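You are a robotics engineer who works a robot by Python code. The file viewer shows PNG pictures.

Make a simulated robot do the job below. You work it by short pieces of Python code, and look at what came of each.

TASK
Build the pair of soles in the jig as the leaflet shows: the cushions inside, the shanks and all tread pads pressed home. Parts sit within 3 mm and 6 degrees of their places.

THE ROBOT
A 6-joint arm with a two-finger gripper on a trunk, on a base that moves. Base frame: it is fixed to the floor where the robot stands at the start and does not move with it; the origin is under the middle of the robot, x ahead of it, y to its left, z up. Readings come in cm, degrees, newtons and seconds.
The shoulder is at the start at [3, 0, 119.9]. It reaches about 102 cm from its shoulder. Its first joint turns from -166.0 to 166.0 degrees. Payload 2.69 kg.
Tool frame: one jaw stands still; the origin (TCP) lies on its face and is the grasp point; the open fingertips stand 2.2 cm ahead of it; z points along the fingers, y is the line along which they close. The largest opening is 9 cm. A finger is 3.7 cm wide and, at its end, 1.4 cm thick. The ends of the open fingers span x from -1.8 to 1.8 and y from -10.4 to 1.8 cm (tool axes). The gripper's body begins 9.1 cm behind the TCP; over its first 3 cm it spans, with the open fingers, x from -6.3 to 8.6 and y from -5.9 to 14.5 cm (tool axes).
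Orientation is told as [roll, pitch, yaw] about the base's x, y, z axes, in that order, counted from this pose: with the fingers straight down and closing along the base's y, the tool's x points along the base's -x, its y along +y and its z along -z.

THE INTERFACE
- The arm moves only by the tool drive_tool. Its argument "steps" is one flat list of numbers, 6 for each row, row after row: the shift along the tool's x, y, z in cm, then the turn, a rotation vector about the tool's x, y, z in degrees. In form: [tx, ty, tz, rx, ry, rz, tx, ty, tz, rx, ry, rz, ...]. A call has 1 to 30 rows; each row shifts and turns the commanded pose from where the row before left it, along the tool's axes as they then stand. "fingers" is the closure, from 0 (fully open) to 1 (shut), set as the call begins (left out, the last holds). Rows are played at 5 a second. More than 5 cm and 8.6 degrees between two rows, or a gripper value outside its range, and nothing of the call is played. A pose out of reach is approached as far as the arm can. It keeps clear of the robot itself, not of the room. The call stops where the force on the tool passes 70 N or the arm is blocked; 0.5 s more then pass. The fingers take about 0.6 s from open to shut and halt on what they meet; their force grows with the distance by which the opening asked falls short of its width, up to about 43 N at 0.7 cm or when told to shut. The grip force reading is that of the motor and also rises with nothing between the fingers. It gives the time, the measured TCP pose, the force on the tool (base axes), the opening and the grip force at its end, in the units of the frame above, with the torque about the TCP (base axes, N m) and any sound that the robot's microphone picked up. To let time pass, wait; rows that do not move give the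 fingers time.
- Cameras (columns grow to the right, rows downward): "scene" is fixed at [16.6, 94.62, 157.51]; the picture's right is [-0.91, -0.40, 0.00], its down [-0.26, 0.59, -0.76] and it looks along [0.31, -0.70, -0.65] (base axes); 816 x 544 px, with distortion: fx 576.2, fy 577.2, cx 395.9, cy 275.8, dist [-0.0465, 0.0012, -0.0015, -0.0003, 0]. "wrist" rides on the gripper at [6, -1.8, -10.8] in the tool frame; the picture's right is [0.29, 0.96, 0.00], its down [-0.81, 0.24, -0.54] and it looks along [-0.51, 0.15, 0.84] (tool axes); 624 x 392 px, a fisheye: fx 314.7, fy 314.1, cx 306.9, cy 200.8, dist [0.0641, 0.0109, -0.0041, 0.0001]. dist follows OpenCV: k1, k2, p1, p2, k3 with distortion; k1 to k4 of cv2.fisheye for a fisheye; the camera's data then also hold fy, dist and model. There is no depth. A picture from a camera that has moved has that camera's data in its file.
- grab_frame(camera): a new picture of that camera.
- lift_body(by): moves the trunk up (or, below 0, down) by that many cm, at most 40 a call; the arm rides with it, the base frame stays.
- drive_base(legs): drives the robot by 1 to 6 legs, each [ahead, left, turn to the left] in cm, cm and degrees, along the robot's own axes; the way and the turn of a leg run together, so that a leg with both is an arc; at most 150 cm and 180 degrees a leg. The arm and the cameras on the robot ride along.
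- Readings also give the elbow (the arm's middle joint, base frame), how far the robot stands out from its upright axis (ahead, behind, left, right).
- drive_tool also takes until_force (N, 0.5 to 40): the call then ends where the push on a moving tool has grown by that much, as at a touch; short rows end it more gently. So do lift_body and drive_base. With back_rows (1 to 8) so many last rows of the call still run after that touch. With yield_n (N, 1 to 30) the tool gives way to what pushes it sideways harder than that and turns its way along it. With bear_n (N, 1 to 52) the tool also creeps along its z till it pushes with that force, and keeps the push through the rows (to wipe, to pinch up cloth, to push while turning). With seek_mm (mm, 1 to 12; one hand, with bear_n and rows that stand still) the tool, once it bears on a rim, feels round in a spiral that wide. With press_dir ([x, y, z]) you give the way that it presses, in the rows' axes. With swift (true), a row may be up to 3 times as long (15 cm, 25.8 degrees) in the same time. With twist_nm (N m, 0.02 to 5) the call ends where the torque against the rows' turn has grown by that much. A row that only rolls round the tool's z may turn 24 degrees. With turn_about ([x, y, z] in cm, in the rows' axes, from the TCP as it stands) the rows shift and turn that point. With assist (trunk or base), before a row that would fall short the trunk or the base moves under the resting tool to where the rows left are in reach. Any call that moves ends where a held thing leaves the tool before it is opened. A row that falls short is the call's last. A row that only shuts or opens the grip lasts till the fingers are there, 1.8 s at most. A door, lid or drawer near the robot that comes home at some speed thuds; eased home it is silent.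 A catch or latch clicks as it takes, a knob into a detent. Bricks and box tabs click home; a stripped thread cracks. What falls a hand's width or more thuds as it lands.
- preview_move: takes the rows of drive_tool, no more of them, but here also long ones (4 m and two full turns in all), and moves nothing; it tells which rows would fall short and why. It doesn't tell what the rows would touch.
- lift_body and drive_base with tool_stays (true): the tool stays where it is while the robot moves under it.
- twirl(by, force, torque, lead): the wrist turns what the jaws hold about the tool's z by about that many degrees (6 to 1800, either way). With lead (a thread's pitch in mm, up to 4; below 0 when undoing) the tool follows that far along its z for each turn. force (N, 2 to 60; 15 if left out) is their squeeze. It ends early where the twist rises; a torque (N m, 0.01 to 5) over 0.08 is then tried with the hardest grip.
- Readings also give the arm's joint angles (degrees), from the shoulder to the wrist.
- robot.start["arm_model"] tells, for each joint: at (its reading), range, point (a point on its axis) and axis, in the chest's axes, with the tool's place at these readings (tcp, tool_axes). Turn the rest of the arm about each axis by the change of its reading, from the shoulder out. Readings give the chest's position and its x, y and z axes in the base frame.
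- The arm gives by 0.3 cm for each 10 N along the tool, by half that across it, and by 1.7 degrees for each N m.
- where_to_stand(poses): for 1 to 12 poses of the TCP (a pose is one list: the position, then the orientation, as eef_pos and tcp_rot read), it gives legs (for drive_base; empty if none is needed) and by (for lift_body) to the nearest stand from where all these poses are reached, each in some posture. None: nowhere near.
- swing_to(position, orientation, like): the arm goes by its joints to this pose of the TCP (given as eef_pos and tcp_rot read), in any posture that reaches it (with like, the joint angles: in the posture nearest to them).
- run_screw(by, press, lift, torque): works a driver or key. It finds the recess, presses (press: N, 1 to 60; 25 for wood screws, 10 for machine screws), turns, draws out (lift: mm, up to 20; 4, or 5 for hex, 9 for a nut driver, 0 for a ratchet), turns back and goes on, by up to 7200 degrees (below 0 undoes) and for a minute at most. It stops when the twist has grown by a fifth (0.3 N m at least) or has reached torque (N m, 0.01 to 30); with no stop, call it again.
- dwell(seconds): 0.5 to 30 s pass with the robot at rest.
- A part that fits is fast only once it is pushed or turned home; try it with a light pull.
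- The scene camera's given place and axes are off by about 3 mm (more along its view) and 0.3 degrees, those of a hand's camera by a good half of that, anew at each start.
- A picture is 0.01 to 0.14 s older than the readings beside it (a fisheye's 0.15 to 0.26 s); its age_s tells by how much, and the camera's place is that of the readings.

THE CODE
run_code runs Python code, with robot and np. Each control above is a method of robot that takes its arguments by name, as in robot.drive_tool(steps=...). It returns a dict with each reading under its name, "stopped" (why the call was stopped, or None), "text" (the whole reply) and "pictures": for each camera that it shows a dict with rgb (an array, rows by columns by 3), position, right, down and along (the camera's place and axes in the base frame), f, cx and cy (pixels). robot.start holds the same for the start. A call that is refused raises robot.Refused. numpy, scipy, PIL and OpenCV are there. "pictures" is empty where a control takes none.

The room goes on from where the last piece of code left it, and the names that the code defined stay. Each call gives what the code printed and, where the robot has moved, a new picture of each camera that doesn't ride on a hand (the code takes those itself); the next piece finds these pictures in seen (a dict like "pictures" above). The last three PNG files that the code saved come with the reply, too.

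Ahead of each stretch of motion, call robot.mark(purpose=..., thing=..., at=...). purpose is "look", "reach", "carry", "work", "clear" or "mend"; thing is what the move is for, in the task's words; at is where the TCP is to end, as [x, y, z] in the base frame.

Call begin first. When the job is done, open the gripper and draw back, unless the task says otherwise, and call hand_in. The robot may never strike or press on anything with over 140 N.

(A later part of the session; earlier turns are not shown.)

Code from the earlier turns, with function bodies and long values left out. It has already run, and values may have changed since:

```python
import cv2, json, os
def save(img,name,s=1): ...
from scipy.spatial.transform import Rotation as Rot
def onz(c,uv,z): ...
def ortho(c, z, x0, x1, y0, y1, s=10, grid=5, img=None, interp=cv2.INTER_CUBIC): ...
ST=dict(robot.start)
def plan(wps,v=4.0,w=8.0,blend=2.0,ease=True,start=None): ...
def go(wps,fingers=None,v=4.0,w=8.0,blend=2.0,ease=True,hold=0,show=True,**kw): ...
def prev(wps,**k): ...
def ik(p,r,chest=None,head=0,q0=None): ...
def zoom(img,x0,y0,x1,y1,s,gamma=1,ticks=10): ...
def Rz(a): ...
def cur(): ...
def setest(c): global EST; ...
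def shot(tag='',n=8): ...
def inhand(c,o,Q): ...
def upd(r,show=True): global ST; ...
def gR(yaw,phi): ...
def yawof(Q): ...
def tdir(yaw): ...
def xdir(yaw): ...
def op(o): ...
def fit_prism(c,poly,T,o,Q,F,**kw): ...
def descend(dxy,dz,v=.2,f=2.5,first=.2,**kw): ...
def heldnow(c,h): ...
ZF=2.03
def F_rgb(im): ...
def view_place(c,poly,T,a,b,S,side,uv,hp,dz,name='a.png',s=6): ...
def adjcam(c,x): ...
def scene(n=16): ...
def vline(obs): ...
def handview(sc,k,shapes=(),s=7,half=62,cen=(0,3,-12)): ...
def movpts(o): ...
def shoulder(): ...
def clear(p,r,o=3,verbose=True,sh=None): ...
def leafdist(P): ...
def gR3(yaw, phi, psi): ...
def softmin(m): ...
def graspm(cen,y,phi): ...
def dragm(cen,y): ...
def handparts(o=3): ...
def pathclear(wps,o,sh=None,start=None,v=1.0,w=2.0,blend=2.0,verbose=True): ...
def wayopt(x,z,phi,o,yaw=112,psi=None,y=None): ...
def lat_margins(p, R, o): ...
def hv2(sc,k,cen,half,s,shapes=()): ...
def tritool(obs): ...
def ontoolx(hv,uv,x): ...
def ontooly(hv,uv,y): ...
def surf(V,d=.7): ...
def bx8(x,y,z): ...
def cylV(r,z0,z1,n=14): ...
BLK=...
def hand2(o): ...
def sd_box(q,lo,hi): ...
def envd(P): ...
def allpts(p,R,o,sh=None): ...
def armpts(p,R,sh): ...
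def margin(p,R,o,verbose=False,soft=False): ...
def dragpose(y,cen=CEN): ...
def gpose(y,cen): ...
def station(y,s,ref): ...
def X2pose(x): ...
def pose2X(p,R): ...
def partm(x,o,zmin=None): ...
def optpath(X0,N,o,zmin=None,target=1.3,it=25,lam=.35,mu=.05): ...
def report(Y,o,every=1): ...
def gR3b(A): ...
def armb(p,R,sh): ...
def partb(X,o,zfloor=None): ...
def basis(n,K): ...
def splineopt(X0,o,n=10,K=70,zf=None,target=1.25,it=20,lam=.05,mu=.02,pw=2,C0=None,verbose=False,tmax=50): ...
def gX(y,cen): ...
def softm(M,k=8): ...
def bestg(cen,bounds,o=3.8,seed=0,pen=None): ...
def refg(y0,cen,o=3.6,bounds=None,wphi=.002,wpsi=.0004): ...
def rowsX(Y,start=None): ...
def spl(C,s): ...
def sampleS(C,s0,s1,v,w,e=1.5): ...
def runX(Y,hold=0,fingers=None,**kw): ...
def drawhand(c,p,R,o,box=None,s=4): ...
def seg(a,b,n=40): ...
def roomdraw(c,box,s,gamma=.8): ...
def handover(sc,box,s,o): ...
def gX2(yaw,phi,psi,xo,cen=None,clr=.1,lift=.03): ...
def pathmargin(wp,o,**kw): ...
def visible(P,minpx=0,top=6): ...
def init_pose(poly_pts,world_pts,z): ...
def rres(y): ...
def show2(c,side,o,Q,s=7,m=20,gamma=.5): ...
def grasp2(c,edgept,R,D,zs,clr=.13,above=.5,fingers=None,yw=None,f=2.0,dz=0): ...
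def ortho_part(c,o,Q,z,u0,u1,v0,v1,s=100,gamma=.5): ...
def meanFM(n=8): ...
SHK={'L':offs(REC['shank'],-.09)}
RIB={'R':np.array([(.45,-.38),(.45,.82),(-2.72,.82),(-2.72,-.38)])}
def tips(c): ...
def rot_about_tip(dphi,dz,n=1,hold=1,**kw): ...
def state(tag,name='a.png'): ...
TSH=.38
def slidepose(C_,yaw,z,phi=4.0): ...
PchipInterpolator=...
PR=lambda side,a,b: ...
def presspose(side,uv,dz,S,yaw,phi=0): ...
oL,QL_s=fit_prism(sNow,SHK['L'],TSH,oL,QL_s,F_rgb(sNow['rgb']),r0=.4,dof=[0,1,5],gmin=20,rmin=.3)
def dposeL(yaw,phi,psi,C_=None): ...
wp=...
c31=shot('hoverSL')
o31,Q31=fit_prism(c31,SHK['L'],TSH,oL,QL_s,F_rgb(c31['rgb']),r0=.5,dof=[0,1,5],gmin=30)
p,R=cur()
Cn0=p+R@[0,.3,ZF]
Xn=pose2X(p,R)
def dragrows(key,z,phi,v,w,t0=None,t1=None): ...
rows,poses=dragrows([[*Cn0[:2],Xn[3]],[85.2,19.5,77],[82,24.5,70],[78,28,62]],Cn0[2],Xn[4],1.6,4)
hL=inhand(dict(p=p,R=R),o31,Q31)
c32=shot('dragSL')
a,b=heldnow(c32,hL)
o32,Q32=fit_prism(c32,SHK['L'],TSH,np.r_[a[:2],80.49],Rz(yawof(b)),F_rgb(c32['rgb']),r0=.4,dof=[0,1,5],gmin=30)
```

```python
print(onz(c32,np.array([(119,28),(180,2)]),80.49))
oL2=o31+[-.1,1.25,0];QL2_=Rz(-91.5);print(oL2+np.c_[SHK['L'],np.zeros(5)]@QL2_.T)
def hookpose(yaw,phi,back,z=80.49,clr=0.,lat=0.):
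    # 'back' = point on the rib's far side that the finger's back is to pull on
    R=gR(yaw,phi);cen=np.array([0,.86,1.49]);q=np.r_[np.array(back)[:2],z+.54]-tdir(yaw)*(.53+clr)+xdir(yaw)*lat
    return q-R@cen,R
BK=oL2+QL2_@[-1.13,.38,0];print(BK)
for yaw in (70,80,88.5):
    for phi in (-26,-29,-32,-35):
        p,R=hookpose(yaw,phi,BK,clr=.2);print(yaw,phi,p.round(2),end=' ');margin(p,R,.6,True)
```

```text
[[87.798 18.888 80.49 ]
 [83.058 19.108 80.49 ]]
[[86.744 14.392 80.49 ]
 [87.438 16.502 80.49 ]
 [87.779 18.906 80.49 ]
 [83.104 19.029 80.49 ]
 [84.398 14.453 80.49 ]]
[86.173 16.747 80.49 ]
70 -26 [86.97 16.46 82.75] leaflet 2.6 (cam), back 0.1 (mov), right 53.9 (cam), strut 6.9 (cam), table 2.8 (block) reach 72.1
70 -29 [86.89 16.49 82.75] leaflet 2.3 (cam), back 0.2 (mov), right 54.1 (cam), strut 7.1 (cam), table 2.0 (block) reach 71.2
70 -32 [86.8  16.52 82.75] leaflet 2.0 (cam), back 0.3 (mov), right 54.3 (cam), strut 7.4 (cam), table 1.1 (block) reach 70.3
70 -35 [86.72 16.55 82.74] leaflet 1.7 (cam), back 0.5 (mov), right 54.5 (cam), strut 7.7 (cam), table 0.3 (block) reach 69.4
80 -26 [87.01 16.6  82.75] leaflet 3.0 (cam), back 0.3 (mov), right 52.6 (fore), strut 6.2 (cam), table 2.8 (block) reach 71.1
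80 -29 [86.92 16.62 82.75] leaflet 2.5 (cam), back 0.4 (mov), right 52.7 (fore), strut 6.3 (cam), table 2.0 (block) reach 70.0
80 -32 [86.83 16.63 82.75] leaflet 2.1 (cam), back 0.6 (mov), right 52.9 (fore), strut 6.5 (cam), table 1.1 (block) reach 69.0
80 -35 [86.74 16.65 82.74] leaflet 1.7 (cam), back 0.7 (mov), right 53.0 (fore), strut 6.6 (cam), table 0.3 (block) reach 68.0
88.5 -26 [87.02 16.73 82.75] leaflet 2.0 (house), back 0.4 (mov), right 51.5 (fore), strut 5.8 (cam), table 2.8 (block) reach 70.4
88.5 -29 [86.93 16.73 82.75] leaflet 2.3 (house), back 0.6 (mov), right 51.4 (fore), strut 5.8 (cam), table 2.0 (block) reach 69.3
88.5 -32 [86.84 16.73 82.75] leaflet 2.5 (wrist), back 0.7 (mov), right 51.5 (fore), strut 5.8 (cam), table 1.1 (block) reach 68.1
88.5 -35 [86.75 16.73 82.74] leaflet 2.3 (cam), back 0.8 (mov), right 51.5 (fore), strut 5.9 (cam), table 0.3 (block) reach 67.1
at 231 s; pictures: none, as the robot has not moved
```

```python
import inspect
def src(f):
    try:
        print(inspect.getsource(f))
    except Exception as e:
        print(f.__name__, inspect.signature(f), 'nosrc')
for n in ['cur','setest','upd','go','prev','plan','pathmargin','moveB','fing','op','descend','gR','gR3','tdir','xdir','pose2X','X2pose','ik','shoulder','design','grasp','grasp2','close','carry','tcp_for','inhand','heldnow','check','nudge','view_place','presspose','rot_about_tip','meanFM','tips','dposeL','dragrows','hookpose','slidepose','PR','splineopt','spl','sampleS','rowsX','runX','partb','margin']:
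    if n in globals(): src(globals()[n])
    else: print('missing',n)
```

```text
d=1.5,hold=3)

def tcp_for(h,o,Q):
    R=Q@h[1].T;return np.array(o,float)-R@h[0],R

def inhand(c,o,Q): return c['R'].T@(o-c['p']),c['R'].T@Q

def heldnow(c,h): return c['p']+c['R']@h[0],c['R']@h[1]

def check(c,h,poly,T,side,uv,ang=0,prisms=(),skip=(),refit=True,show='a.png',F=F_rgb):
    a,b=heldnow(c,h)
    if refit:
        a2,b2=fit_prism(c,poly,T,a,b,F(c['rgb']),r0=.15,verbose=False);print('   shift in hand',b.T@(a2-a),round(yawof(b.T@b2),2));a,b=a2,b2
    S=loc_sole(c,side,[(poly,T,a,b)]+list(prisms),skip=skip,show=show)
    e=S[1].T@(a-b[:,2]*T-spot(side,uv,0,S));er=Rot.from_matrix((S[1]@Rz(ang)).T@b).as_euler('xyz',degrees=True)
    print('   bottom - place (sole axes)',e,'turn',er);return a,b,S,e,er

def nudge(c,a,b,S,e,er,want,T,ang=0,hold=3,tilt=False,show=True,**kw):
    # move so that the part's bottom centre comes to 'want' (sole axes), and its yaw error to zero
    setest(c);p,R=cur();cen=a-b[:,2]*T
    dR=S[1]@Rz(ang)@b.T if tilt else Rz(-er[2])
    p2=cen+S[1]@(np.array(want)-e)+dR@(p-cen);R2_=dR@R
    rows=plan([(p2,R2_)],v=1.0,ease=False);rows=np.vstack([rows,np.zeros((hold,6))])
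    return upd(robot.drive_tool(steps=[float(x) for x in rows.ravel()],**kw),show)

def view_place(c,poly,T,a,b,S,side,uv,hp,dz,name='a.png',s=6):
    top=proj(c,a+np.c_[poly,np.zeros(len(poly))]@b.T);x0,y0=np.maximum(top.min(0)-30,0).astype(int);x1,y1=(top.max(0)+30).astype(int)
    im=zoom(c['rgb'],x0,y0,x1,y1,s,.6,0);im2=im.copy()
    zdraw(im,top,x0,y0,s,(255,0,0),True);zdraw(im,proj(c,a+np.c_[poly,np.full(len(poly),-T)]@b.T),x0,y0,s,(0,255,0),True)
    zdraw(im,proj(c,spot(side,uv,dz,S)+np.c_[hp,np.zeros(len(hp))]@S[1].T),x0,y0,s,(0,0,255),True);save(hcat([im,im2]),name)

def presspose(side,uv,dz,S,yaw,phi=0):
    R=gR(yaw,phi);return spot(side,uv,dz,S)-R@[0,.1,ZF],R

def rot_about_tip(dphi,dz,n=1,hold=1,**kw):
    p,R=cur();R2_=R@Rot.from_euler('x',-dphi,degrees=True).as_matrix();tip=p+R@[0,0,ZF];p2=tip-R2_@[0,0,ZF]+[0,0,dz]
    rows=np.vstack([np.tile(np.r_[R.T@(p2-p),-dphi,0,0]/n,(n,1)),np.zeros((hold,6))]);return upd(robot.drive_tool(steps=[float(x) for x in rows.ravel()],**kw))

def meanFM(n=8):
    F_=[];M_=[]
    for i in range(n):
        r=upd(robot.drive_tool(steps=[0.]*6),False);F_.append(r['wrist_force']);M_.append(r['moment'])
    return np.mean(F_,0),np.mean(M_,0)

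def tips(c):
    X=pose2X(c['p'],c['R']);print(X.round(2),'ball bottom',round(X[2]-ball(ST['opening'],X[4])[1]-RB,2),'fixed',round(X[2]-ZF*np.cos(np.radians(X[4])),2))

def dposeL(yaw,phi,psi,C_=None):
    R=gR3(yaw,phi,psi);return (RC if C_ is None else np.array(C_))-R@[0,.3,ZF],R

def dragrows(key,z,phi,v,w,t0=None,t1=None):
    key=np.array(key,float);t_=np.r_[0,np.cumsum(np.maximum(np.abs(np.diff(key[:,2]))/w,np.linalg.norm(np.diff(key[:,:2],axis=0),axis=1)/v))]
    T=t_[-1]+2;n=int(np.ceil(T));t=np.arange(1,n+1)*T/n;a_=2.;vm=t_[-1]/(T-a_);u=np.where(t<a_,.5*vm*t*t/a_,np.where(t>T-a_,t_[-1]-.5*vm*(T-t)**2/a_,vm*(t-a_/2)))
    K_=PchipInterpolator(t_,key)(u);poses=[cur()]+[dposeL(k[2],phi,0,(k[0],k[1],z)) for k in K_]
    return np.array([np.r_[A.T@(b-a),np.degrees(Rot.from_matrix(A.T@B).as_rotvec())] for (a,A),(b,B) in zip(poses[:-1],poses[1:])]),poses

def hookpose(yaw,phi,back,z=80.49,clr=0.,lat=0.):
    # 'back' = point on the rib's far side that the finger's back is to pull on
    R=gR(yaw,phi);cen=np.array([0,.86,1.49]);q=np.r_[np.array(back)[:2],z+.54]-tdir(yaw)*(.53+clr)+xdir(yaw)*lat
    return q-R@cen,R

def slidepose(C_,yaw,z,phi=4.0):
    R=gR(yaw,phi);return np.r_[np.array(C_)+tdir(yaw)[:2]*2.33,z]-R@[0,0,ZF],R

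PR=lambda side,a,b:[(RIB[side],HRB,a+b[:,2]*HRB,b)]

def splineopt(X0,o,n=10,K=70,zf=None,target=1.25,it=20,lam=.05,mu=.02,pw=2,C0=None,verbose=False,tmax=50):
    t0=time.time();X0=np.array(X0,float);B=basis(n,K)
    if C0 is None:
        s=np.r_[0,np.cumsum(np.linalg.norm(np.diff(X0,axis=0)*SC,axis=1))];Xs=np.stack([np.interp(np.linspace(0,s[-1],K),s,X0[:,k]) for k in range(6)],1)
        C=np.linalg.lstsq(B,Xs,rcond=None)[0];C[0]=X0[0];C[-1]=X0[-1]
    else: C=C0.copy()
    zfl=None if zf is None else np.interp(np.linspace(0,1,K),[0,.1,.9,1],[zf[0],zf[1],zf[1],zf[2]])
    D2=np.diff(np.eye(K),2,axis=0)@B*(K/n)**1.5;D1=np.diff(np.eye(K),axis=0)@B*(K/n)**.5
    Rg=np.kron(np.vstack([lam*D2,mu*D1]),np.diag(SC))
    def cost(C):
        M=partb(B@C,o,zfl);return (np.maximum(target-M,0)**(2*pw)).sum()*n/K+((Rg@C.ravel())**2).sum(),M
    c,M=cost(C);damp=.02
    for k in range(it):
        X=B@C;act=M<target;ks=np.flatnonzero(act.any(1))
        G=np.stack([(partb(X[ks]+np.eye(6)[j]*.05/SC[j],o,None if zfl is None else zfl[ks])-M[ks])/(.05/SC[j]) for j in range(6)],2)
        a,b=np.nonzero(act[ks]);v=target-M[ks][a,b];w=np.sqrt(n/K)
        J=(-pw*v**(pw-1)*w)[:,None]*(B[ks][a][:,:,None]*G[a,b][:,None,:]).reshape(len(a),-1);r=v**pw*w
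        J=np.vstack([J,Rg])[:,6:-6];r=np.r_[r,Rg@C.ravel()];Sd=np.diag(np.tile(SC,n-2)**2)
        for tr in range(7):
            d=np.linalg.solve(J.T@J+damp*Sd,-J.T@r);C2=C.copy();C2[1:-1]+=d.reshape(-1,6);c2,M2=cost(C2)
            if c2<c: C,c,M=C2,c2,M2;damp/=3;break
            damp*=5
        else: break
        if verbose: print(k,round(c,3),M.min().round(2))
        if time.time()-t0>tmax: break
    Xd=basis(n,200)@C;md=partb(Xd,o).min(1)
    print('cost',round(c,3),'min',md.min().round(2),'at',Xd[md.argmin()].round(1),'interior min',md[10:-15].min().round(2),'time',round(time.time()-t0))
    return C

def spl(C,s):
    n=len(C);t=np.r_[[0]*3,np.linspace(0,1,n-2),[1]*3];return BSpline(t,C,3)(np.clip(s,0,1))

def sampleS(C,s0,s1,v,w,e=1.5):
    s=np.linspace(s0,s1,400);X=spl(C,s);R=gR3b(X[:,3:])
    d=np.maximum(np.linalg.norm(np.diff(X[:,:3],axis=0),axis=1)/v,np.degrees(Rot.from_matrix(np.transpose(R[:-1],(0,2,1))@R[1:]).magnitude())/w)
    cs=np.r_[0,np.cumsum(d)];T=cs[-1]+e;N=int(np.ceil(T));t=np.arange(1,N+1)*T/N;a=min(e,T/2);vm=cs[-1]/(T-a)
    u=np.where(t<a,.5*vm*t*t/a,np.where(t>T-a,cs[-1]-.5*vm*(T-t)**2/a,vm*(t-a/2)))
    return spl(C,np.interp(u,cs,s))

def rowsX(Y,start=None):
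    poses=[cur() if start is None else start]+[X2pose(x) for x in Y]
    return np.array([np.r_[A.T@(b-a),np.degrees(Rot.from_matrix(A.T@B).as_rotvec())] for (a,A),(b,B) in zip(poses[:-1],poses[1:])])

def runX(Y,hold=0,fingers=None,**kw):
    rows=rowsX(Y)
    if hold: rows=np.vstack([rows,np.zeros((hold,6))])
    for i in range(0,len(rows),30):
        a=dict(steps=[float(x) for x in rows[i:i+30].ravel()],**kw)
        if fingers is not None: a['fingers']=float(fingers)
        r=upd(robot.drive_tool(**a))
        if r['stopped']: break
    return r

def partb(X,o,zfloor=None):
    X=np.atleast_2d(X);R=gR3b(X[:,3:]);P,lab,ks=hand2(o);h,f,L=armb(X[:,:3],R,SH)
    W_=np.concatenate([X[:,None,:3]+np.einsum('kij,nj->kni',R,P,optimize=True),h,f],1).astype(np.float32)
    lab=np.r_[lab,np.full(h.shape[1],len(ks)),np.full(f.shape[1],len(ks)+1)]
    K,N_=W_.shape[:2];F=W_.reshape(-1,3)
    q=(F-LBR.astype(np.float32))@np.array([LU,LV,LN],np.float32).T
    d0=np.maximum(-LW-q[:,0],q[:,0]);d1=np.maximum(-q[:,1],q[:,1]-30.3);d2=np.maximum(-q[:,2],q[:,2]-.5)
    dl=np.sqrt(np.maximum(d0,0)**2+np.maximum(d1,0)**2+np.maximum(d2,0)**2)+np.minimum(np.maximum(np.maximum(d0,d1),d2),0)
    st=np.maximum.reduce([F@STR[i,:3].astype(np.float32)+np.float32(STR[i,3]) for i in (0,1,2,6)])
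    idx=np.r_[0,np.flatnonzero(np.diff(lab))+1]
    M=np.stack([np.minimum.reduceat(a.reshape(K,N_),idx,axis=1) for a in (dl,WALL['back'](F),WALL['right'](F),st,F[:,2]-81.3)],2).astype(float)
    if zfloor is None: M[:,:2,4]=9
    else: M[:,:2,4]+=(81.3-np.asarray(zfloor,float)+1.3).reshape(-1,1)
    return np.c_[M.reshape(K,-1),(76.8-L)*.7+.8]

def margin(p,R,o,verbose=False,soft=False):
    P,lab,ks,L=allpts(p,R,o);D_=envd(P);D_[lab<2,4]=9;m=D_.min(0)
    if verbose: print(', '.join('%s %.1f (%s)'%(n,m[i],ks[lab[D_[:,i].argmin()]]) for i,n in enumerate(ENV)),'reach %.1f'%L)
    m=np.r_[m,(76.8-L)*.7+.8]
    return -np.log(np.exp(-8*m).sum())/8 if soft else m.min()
at 231 s; pictures: none, as the robot has not moved
```

```python
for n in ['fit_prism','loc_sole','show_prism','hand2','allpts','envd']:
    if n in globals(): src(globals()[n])
r=robot.grab_frame(camera='scene');print(r['pictures'].keys())
from PIL import Image
Image.fromarray(r['pictures']['scene']['rgb']).resize((1632,1088),Image.LANCZOS).save('s.png')
r=robot.grab_frame(camera='wrist')
Image.fromarray(r['pictures']['wrist']['rgb']).resize((1248,784),Image.LANCZOS).save('w.png')
print(r['text'])
```

```text
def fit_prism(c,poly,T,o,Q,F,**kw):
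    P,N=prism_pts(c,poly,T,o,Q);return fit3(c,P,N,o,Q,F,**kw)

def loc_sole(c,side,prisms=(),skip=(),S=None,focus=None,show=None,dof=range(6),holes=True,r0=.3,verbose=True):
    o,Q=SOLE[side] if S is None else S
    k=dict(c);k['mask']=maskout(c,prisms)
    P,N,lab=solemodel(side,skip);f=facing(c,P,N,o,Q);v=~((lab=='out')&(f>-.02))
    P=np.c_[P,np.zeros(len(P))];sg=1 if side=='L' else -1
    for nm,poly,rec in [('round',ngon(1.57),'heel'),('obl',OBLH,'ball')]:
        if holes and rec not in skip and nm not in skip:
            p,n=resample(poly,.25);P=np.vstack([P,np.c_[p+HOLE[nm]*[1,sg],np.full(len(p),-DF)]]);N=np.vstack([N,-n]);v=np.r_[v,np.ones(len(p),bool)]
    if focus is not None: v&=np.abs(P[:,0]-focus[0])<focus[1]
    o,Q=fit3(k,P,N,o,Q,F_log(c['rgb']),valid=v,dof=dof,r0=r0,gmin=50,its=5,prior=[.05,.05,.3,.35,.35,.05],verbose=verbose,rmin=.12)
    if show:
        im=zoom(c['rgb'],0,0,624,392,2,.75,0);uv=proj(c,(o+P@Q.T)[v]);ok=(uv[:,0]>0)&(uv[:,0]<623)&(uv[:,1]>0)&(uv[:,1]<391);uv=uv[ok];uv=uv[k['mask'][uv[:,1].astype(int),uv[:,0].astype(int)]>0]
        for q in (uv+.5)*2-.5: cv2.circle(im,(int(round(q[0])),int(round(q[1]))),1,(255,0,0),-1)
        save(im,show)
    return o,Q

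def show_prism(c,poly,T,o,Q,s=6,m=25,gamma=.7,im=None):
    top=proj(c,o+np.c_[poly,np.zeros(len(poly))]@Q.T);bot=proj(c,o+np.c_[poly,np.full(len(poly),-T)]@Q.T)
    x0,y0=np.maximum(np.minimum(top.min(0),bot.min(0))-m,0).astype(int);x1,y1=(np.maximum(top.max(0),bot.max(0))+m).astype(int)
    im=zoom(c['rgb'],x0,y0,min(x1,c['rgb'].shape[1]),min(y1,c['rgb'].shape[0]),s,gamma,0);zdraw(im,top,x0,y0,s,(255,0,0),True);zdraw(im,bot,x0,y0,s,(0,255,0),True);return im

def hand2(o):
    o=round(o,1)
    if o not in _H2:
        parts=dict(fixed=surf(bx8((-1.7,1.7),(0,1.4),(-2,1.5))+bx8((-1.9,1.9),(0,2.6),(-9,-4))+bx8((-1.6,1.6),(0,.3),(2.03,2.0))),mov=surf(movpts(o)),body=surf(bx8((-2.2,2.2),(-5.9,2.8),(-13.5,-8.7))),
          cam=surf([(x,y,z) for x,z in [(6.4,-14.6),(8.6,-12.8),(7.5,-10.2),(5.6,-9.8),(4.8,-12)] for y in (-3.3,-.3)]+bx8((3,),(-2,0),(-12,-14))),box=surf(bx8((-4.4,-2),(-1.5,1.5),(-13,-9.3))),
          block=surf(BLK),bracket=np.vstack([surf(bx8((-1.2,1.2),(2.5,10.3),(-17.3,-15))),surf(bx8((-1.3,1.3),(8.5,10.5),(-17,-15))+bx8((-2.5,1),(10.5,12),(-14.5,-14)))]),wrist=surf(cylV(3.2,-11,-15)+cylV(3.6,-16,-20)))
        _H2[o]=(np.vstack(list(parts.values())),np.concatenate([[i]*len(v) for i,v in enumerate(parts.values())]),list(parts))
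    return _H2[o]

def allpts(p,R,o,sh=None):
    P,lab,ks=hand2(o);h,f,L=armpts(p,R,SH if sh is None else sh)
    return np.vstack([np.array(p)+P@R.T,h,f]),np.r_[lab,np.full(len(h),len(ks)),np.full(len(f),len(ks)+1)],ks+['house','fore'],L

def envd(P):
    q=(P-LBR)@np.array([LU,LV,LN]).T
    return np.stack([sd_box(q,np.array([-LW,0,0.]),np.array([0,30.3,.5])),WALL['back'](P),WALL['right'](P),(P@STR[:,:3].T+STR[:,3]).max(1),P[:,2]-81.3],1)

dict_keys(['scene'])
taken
at 231 s; pictures: s.png, w.png
```

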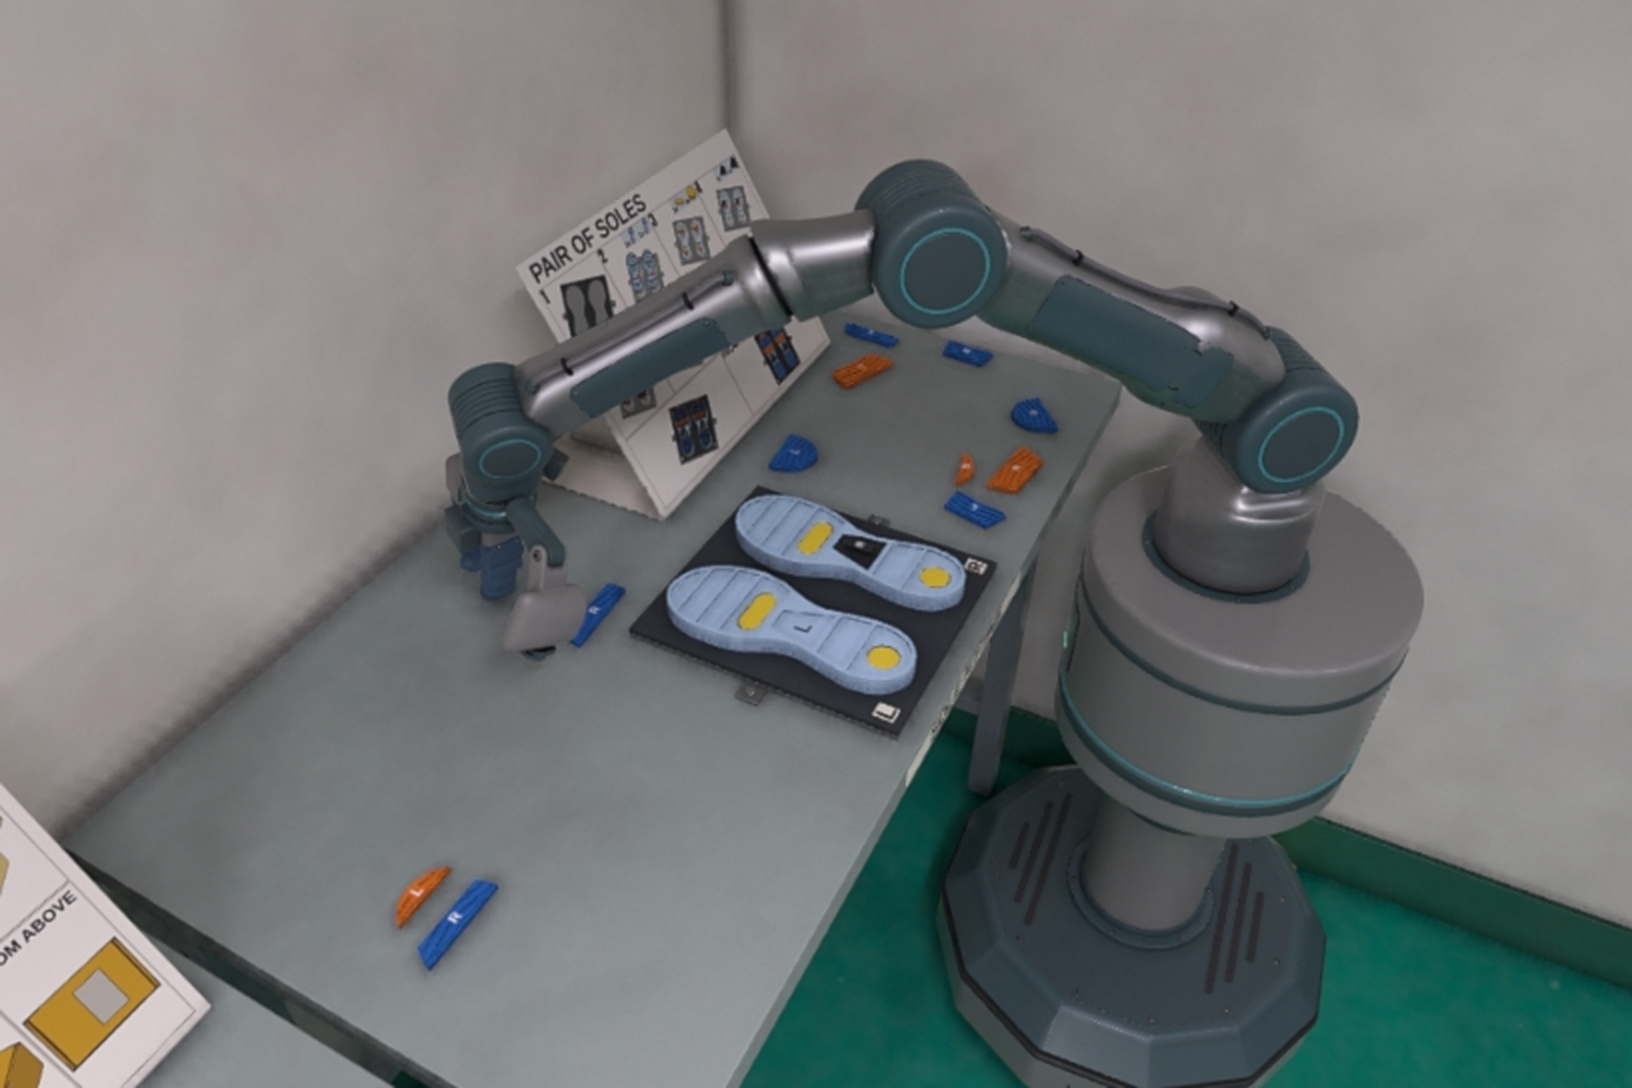

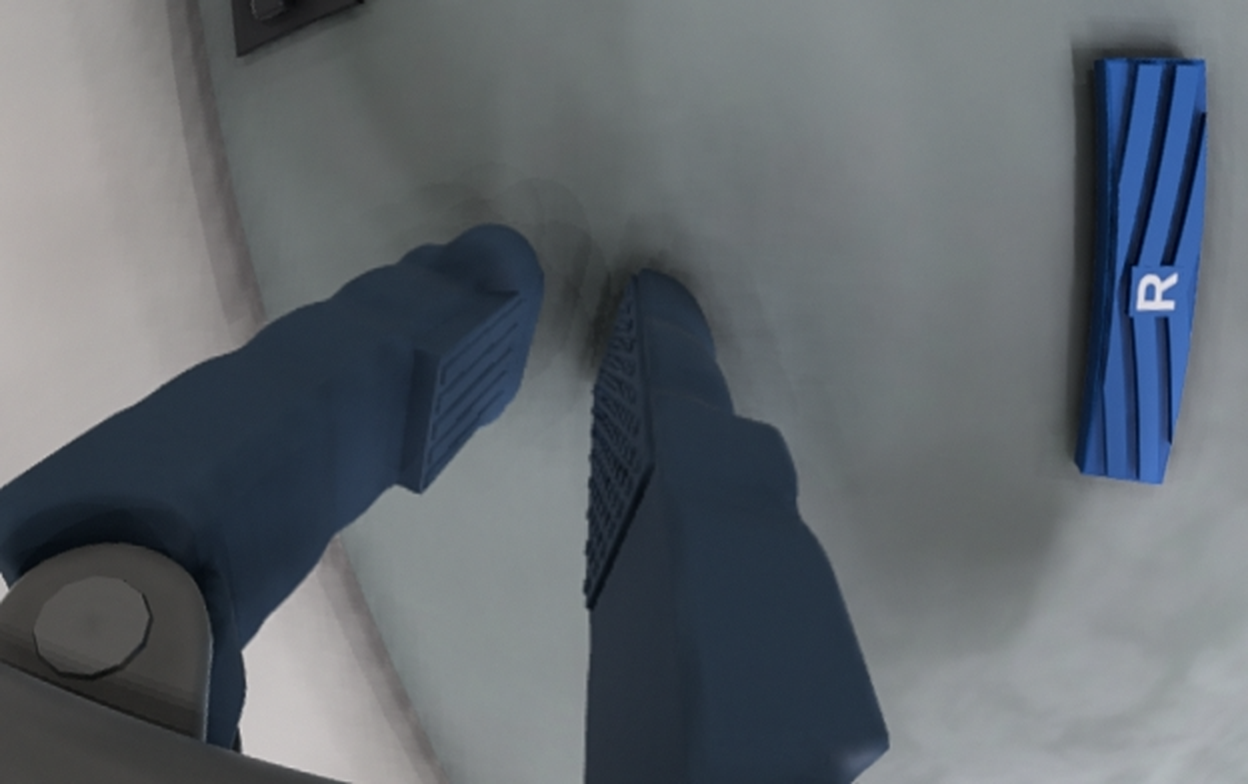

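```python
print(SHK['L'].round(2),RIB['L'].round(2),oL2,yawof(QL2_),BK)
print((oL2+np.c_[SHK['L'],np.zeros(len(SHK['L']))]@QL2_.T)[:,:2].round(2))
print((oL2+np.c_[RIB['L'],np.zeros(len(RIB['L']))]@QL2_.T)[:,:2].round(2))
SH=shoulder();print(SH,ST['joint angles'] if 'joint angles' in ST else [k for k in ST])
ph,Rh_=hookpose(88.5,-29,BK,clr=.2);print(ph)
for dz in (0,1.3,2.5): margin(ph+[0,0,dz],Rh_,.6,True)
p0,R0_=cur()
wp=[(p0+[0,0,2.2],R0_),(ph+[-1.5,2.0,2.2],Rh_),(ph+[0,0,1.3],Rh_)]
print(pathmargin(wp,1.0,v=2.5,w=6,blend=1.2));prev(wp,v=2.5,w=6,blend=1.2)
```

```text
[[ 1.21  1.01]
 [-0.92  1.65]
 [-3.33  1.93]
 [-3.33 -2.75]
 [ 1.21 -1.33]] [[-2.72  0.38]
 [-2.72 -0.82]
 [ 0.45 -0.82]
 [ 0.45  0.38]] [85.763 15.628 80.49 ] -91.5 [86.173 16.747 80.49 ]
[[86.74 14.39]
 [87.44 16.5 ]
 [87.78 18.91]
 [83.1  19.03]
 [84.4  14.45]]
[[86.21 18.34]
 [85.01 18.37]
 [84.93 15.2 ]
 [86.13 15.17]]
[11.57  -8.295 97.76 ] [-34.6, 55.2, 0.0, 60.5, -22.0, 56.0, -16.2]
[86.932 16.728 82.75 ]
leaflet 2.3 (house), back 0.6 (mov), right 51.5 (fore), strut 5.8 (cam), table 2.0 (block) reach 68.9
leaflet 2.5 (wrist), back 0.6 (mov), right 51.4 (fore), strut 5.8 (cam), table 3.3 (block) reach 69.0
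leaflet 2.0 (cam), back 0.6 (mov), right 51.3 (fore), strut 5.8 (cam), table 4.5 (block) reach 69.2
[4.6 4.6 5.1 5.3 3.4 1.7 1.6 0.6 0.2]
9 every row is in reach
at 231 s; pictures: scene
```

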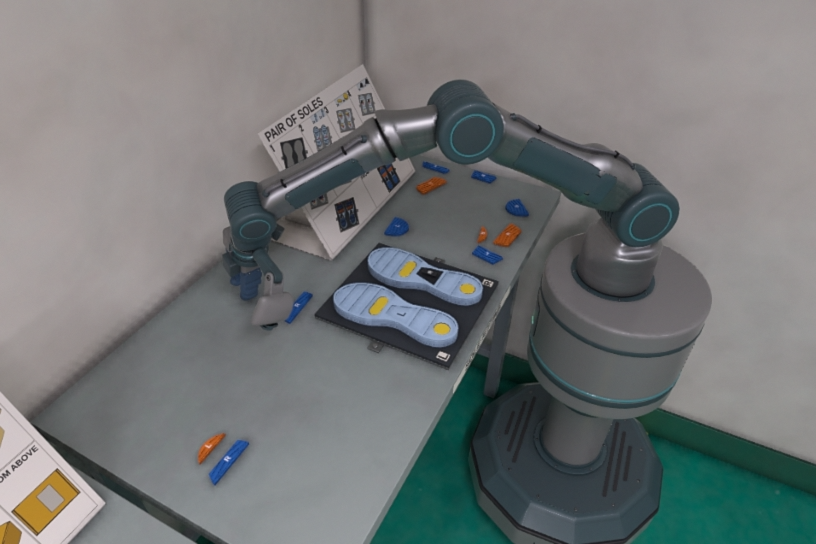

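```python
robot.mark(purpose='mend',thing='L shank',at=[float(x) for x in ph.round(1)])
p0,R0_=cur()
wp=[(p0+[0,0,2.4],R0_),(ph+[-2,2.0,2.4],Rh_),(ph+[-.5,0,1.5],Rh_)]
print(pathmargin(wp,.3,v=2.5,w=6,blend=1.2))
go(wp,fingers=op(.3),v=2.5,w=6,blend=1.2,hold=4)
c33=shot('Lshank hover2');tips(c33)
o_,Q_=fit_prism(c33,SHK['L'],TSH,oL2,QL2_,F_rgb(c33['rgb']),r0=.3,dof=[0,1,5]);print(o_,yawof(Q_))
save(zoom(c33['rgb'],0,0,624,392,2,.6,0),'w.png');save(show2(c33,'L',o_,Q_),'a.png')
```

```text
[4.6 4.6 5.1 5.5 3.5 1.7 1.1 1.6 1.4]
t 233.8 pos [86.66, 16.62, 84.17] rot [-28.7, 0.2, 88.1] F [0.0, -0.3, -0.3] M [0.02, 0.01, 0.02] open 0.26 grip 0.1 | stop: 
    ['mean force: [-0.09, -0.02, 0.1]']
[ 86.62  16.66  84.18  88.16 -28.75  -0.24] ball bottom 83.78 fixed 82.4
fit [85.994 15.427 80.49 ] [  0.      0.    -94.762] n 22 / 90 med 0.023 grow 0.0
[85.994 15.427 80.49 ] -94.76153498435824
at 234 s; pictures: scene, w.png, a.png
```

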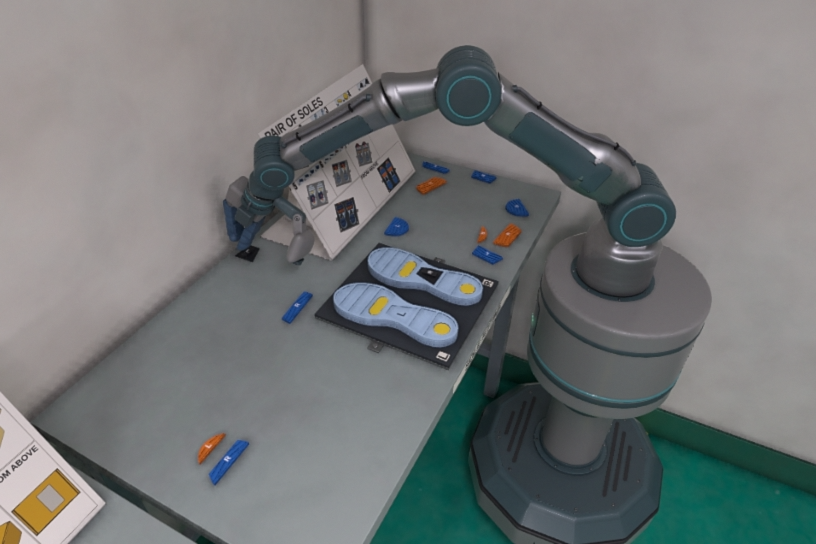

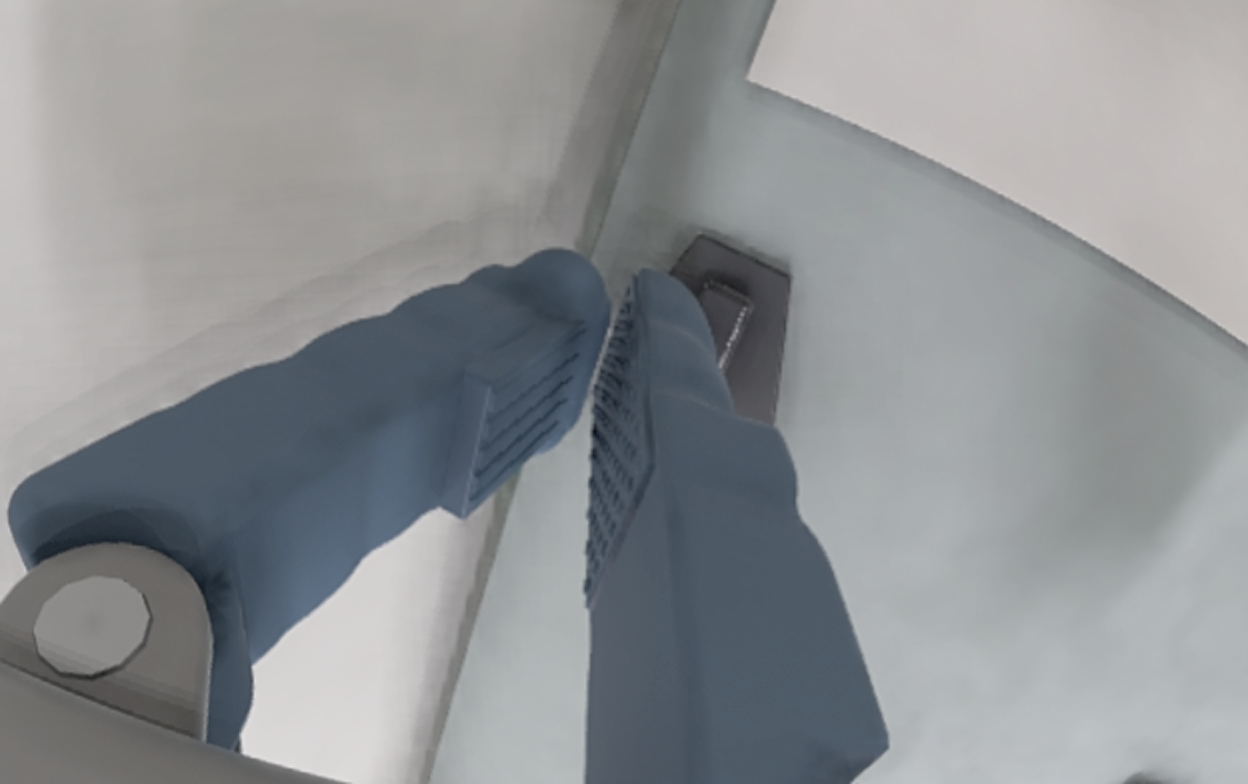

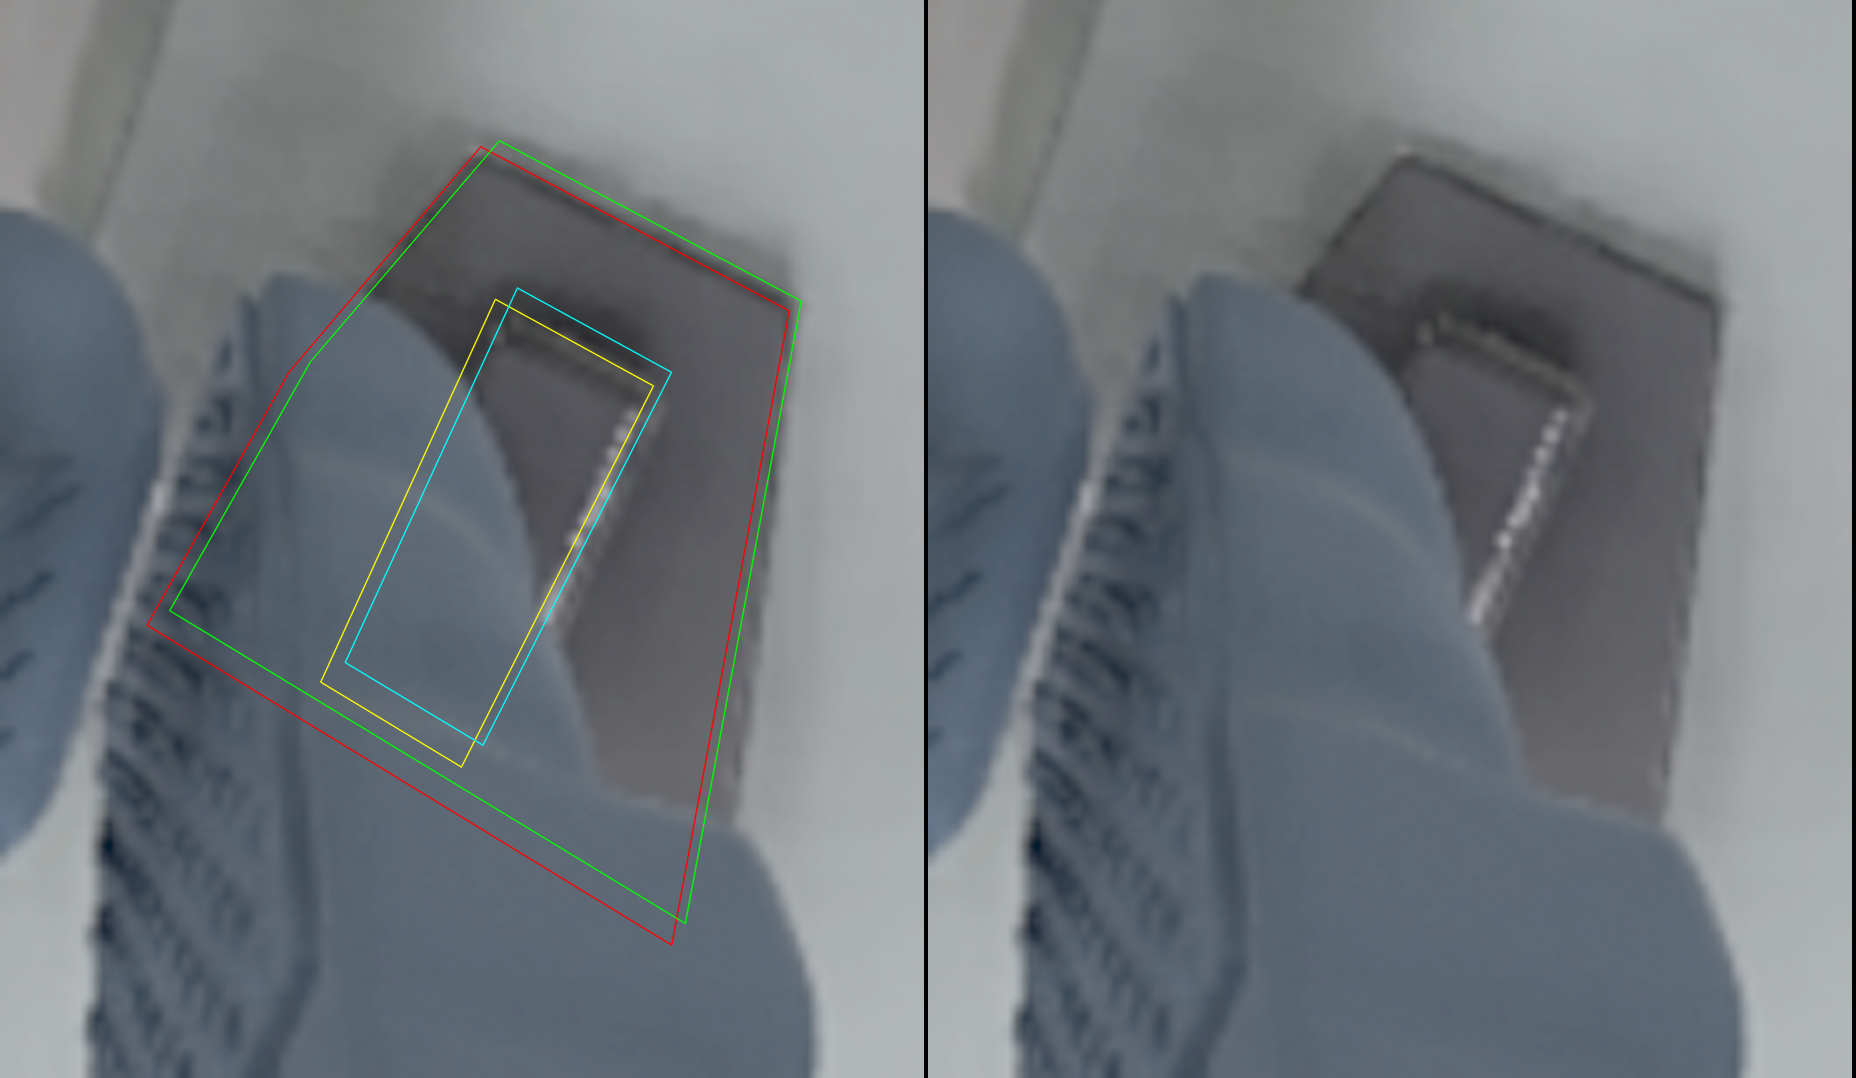

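```python
BK=np.array([86.40,16.6,80.49]);ph,Rh_=hookpose(88,-29,BK,clr=.25);margin(ph,Rh_,.3,True);print(ph)
setest(c33)
rows=plan([(ph+[0,0,.8],Rh_)],v=.6,ease=False)
rows=np.vstack([rows,np.tile(np.r_[Rh_.T@[0,0,-.15],0,0,0],(8,1))])
r=upd(robot.drive_tool(steps=[float(x) for x in rows.ravel()],until_force=2.0))
c34=shot('Lshank hook');tips(c34)
o_,Q_=fit_prism(c34,SHK['L'],TSH,np.array([85.95,15.5,80.49]),Rz(-92.5),F_rgb(c34['rgb']),r0=.3,dof=[0,1,5]);print(o_,yawof(Q_))
save(show2(c34,'L',o_,Q_),'a.png')
```

```text
leaflet 2.2 (house), back 0.6 (mov), right 51.4 (fore), strut 5.7 (cam), table 2.0 (block) reach 69.2
[87.209 16.572 82.75 ]
t 236.2 pos [87.17, 16.66, 82.86] rot [-29.1, 0.1, 88.3] F [-0.7, 0.1, -0.7] M [0.0, -0.04, 0.0] open 0.26 grip 0.1 | stop: stopped in row 10: the force on the tool changed by as much as was ask
[ 87.08  16.7   82.79  88.23 -29.15  -0.11] ball bottom 82.4 fixed 81.02
fit [85.782 15.484 80.49 ] [  0.      0.    -90.124] n 45 / 118 med 0.052 grow -0.0
[85.782 15.484 80.49 ] -90.12401366172658
at 236 s; pictures: scene, a.png
```

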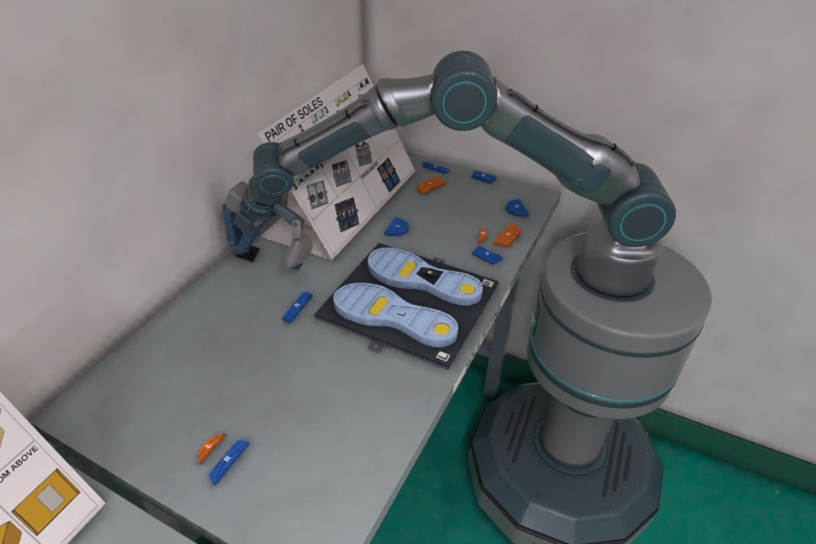

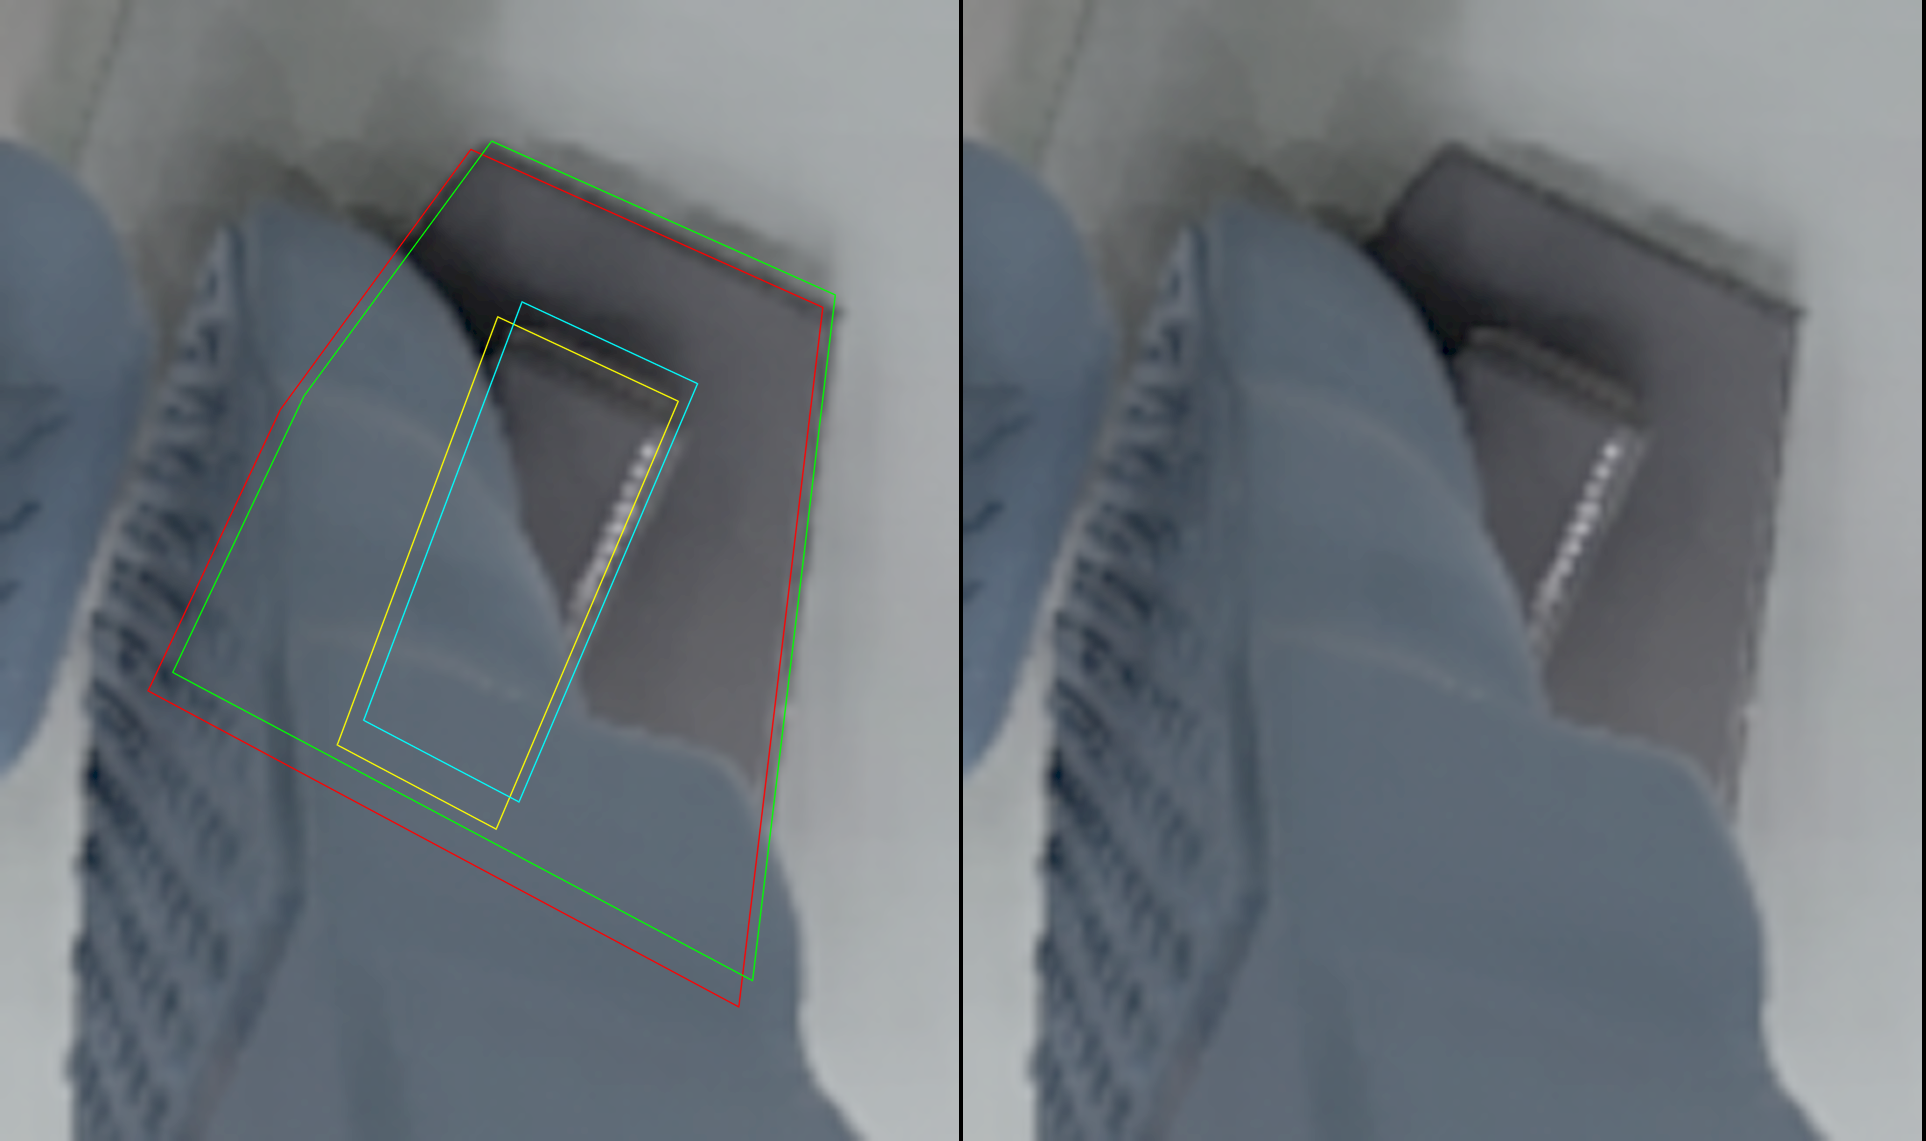

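```python
setest(c34);p,R=cur();k0=p+R@[0,.3,ZF];print(k0);hL=inhand(c34,o_,Q_);print(hL[0])
keyL=np.array([[k0[0],k0[1],88.2],[84,19.3,82],[77.5,28,66],[70.5,37,55],[60,41.5,44],[50,44.5,32],[42,48.5,14],[36.6,53.5,-3]])
rows,poses=dragrows(keyL[:4],k0[2],-29.1,1.2,4);print(len(rows))
rowsA,posesA=dragrows(keyL,k0[2],-29.1,1.5,4);print(len(rowsA))
print([round(margin(a,b,.3),1) for a,b in posesA])
sc=scene(8);im=ortho(sc,80.5,25,92,-5,70,12,5)
for a,b in posesA[::3]:
    o2,Q2=a+b@hL[0],b@hL[1];P=(o2+np.c_[SHK['L'],np.zeros(5)]@Q2.T)
    cv2.polylines(im,[np.c_[(70-P[:,1])*12,(92-P[:,0])*12].astype(np.int32)],True,(255,0,0),1)
    q=a+BLK@b.T;hull=cv2.convexHull(np.c_[(70-q[:,1])*12,(92-q[:,0])*12].astype(np.int32));cv2.polylines(im,[hull],True,(0,255,0),1)
print(q[:,2].min())
save(im,'a.png')
for a,b in posesA[::6]+posesA[-1:]: print(ik(a,b)[0].round(0),round(ik(a,b)[1],2))
```

```text
[87.802 16.678 80.872]
[1.255 2.219 1.4  ]
25
46
[np.float64(0.8), np.float64(1.1), np.float64(2.0), np.float64(1.5), np.float64(1.0), np.float64(1.7), np.float64(2.0), np.float64(2.0), np.float64(2.0), np.float64(2.0), np.float64(2.0), np.float64(2.0), np.float64(2.0), np.float64(2.0), np.float64(2.0), np.float64(2.0), np.float64(2.0), np.float64(2.0), np.float64(2.0), np.float64(2.0), np.float64(2.0), np.float64(2.0), np.float64(2.0), np.float64(2.0), np.float64(2.0), np.float64(2.0), np.float64(2.0), np.float64(2.0), np.float64(2.0), np.float64(2.0), np.float64(2.0), np.float64(2.0), np.float64(2.0), np.float64(2.0), np.float64(2.0), np.float64(2.0), np.float64(2.0), np.float64(2.0), np.float64(2.0), np.float64(2.0), np.float64(2.0), np.float64(2.0), np.float64(1.5), np.float64(0.9), np.float64(0.2), np.float64(-0.3), np.float64(-0.5)]
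83.28439562280344
[-22.  53.   0.  68. -20.  34. -52.] 0.0
[-29.  50.   0.  74. -31.  38. -27.] 0.0
[-38.  52.   0.  69. -34.  50.  -7.] 0.0
[-46.  57.   0.  60. -33.  62.   4.] 0.0
[-53.  57.   0.  60. -31.  69.  17.] 0.0
[-59.  56.   0.  62. -28.  75.  30.] 0.0
[-65.  57.   0.  59. -22.  84.  45.] 0.0
[-70.  66.   0.  41. -13.  99.  63.] 0.0
[-71.  79.   0.  13.  -8. 115.  72.] 0.21
at 236 s; pictures: a.png
```

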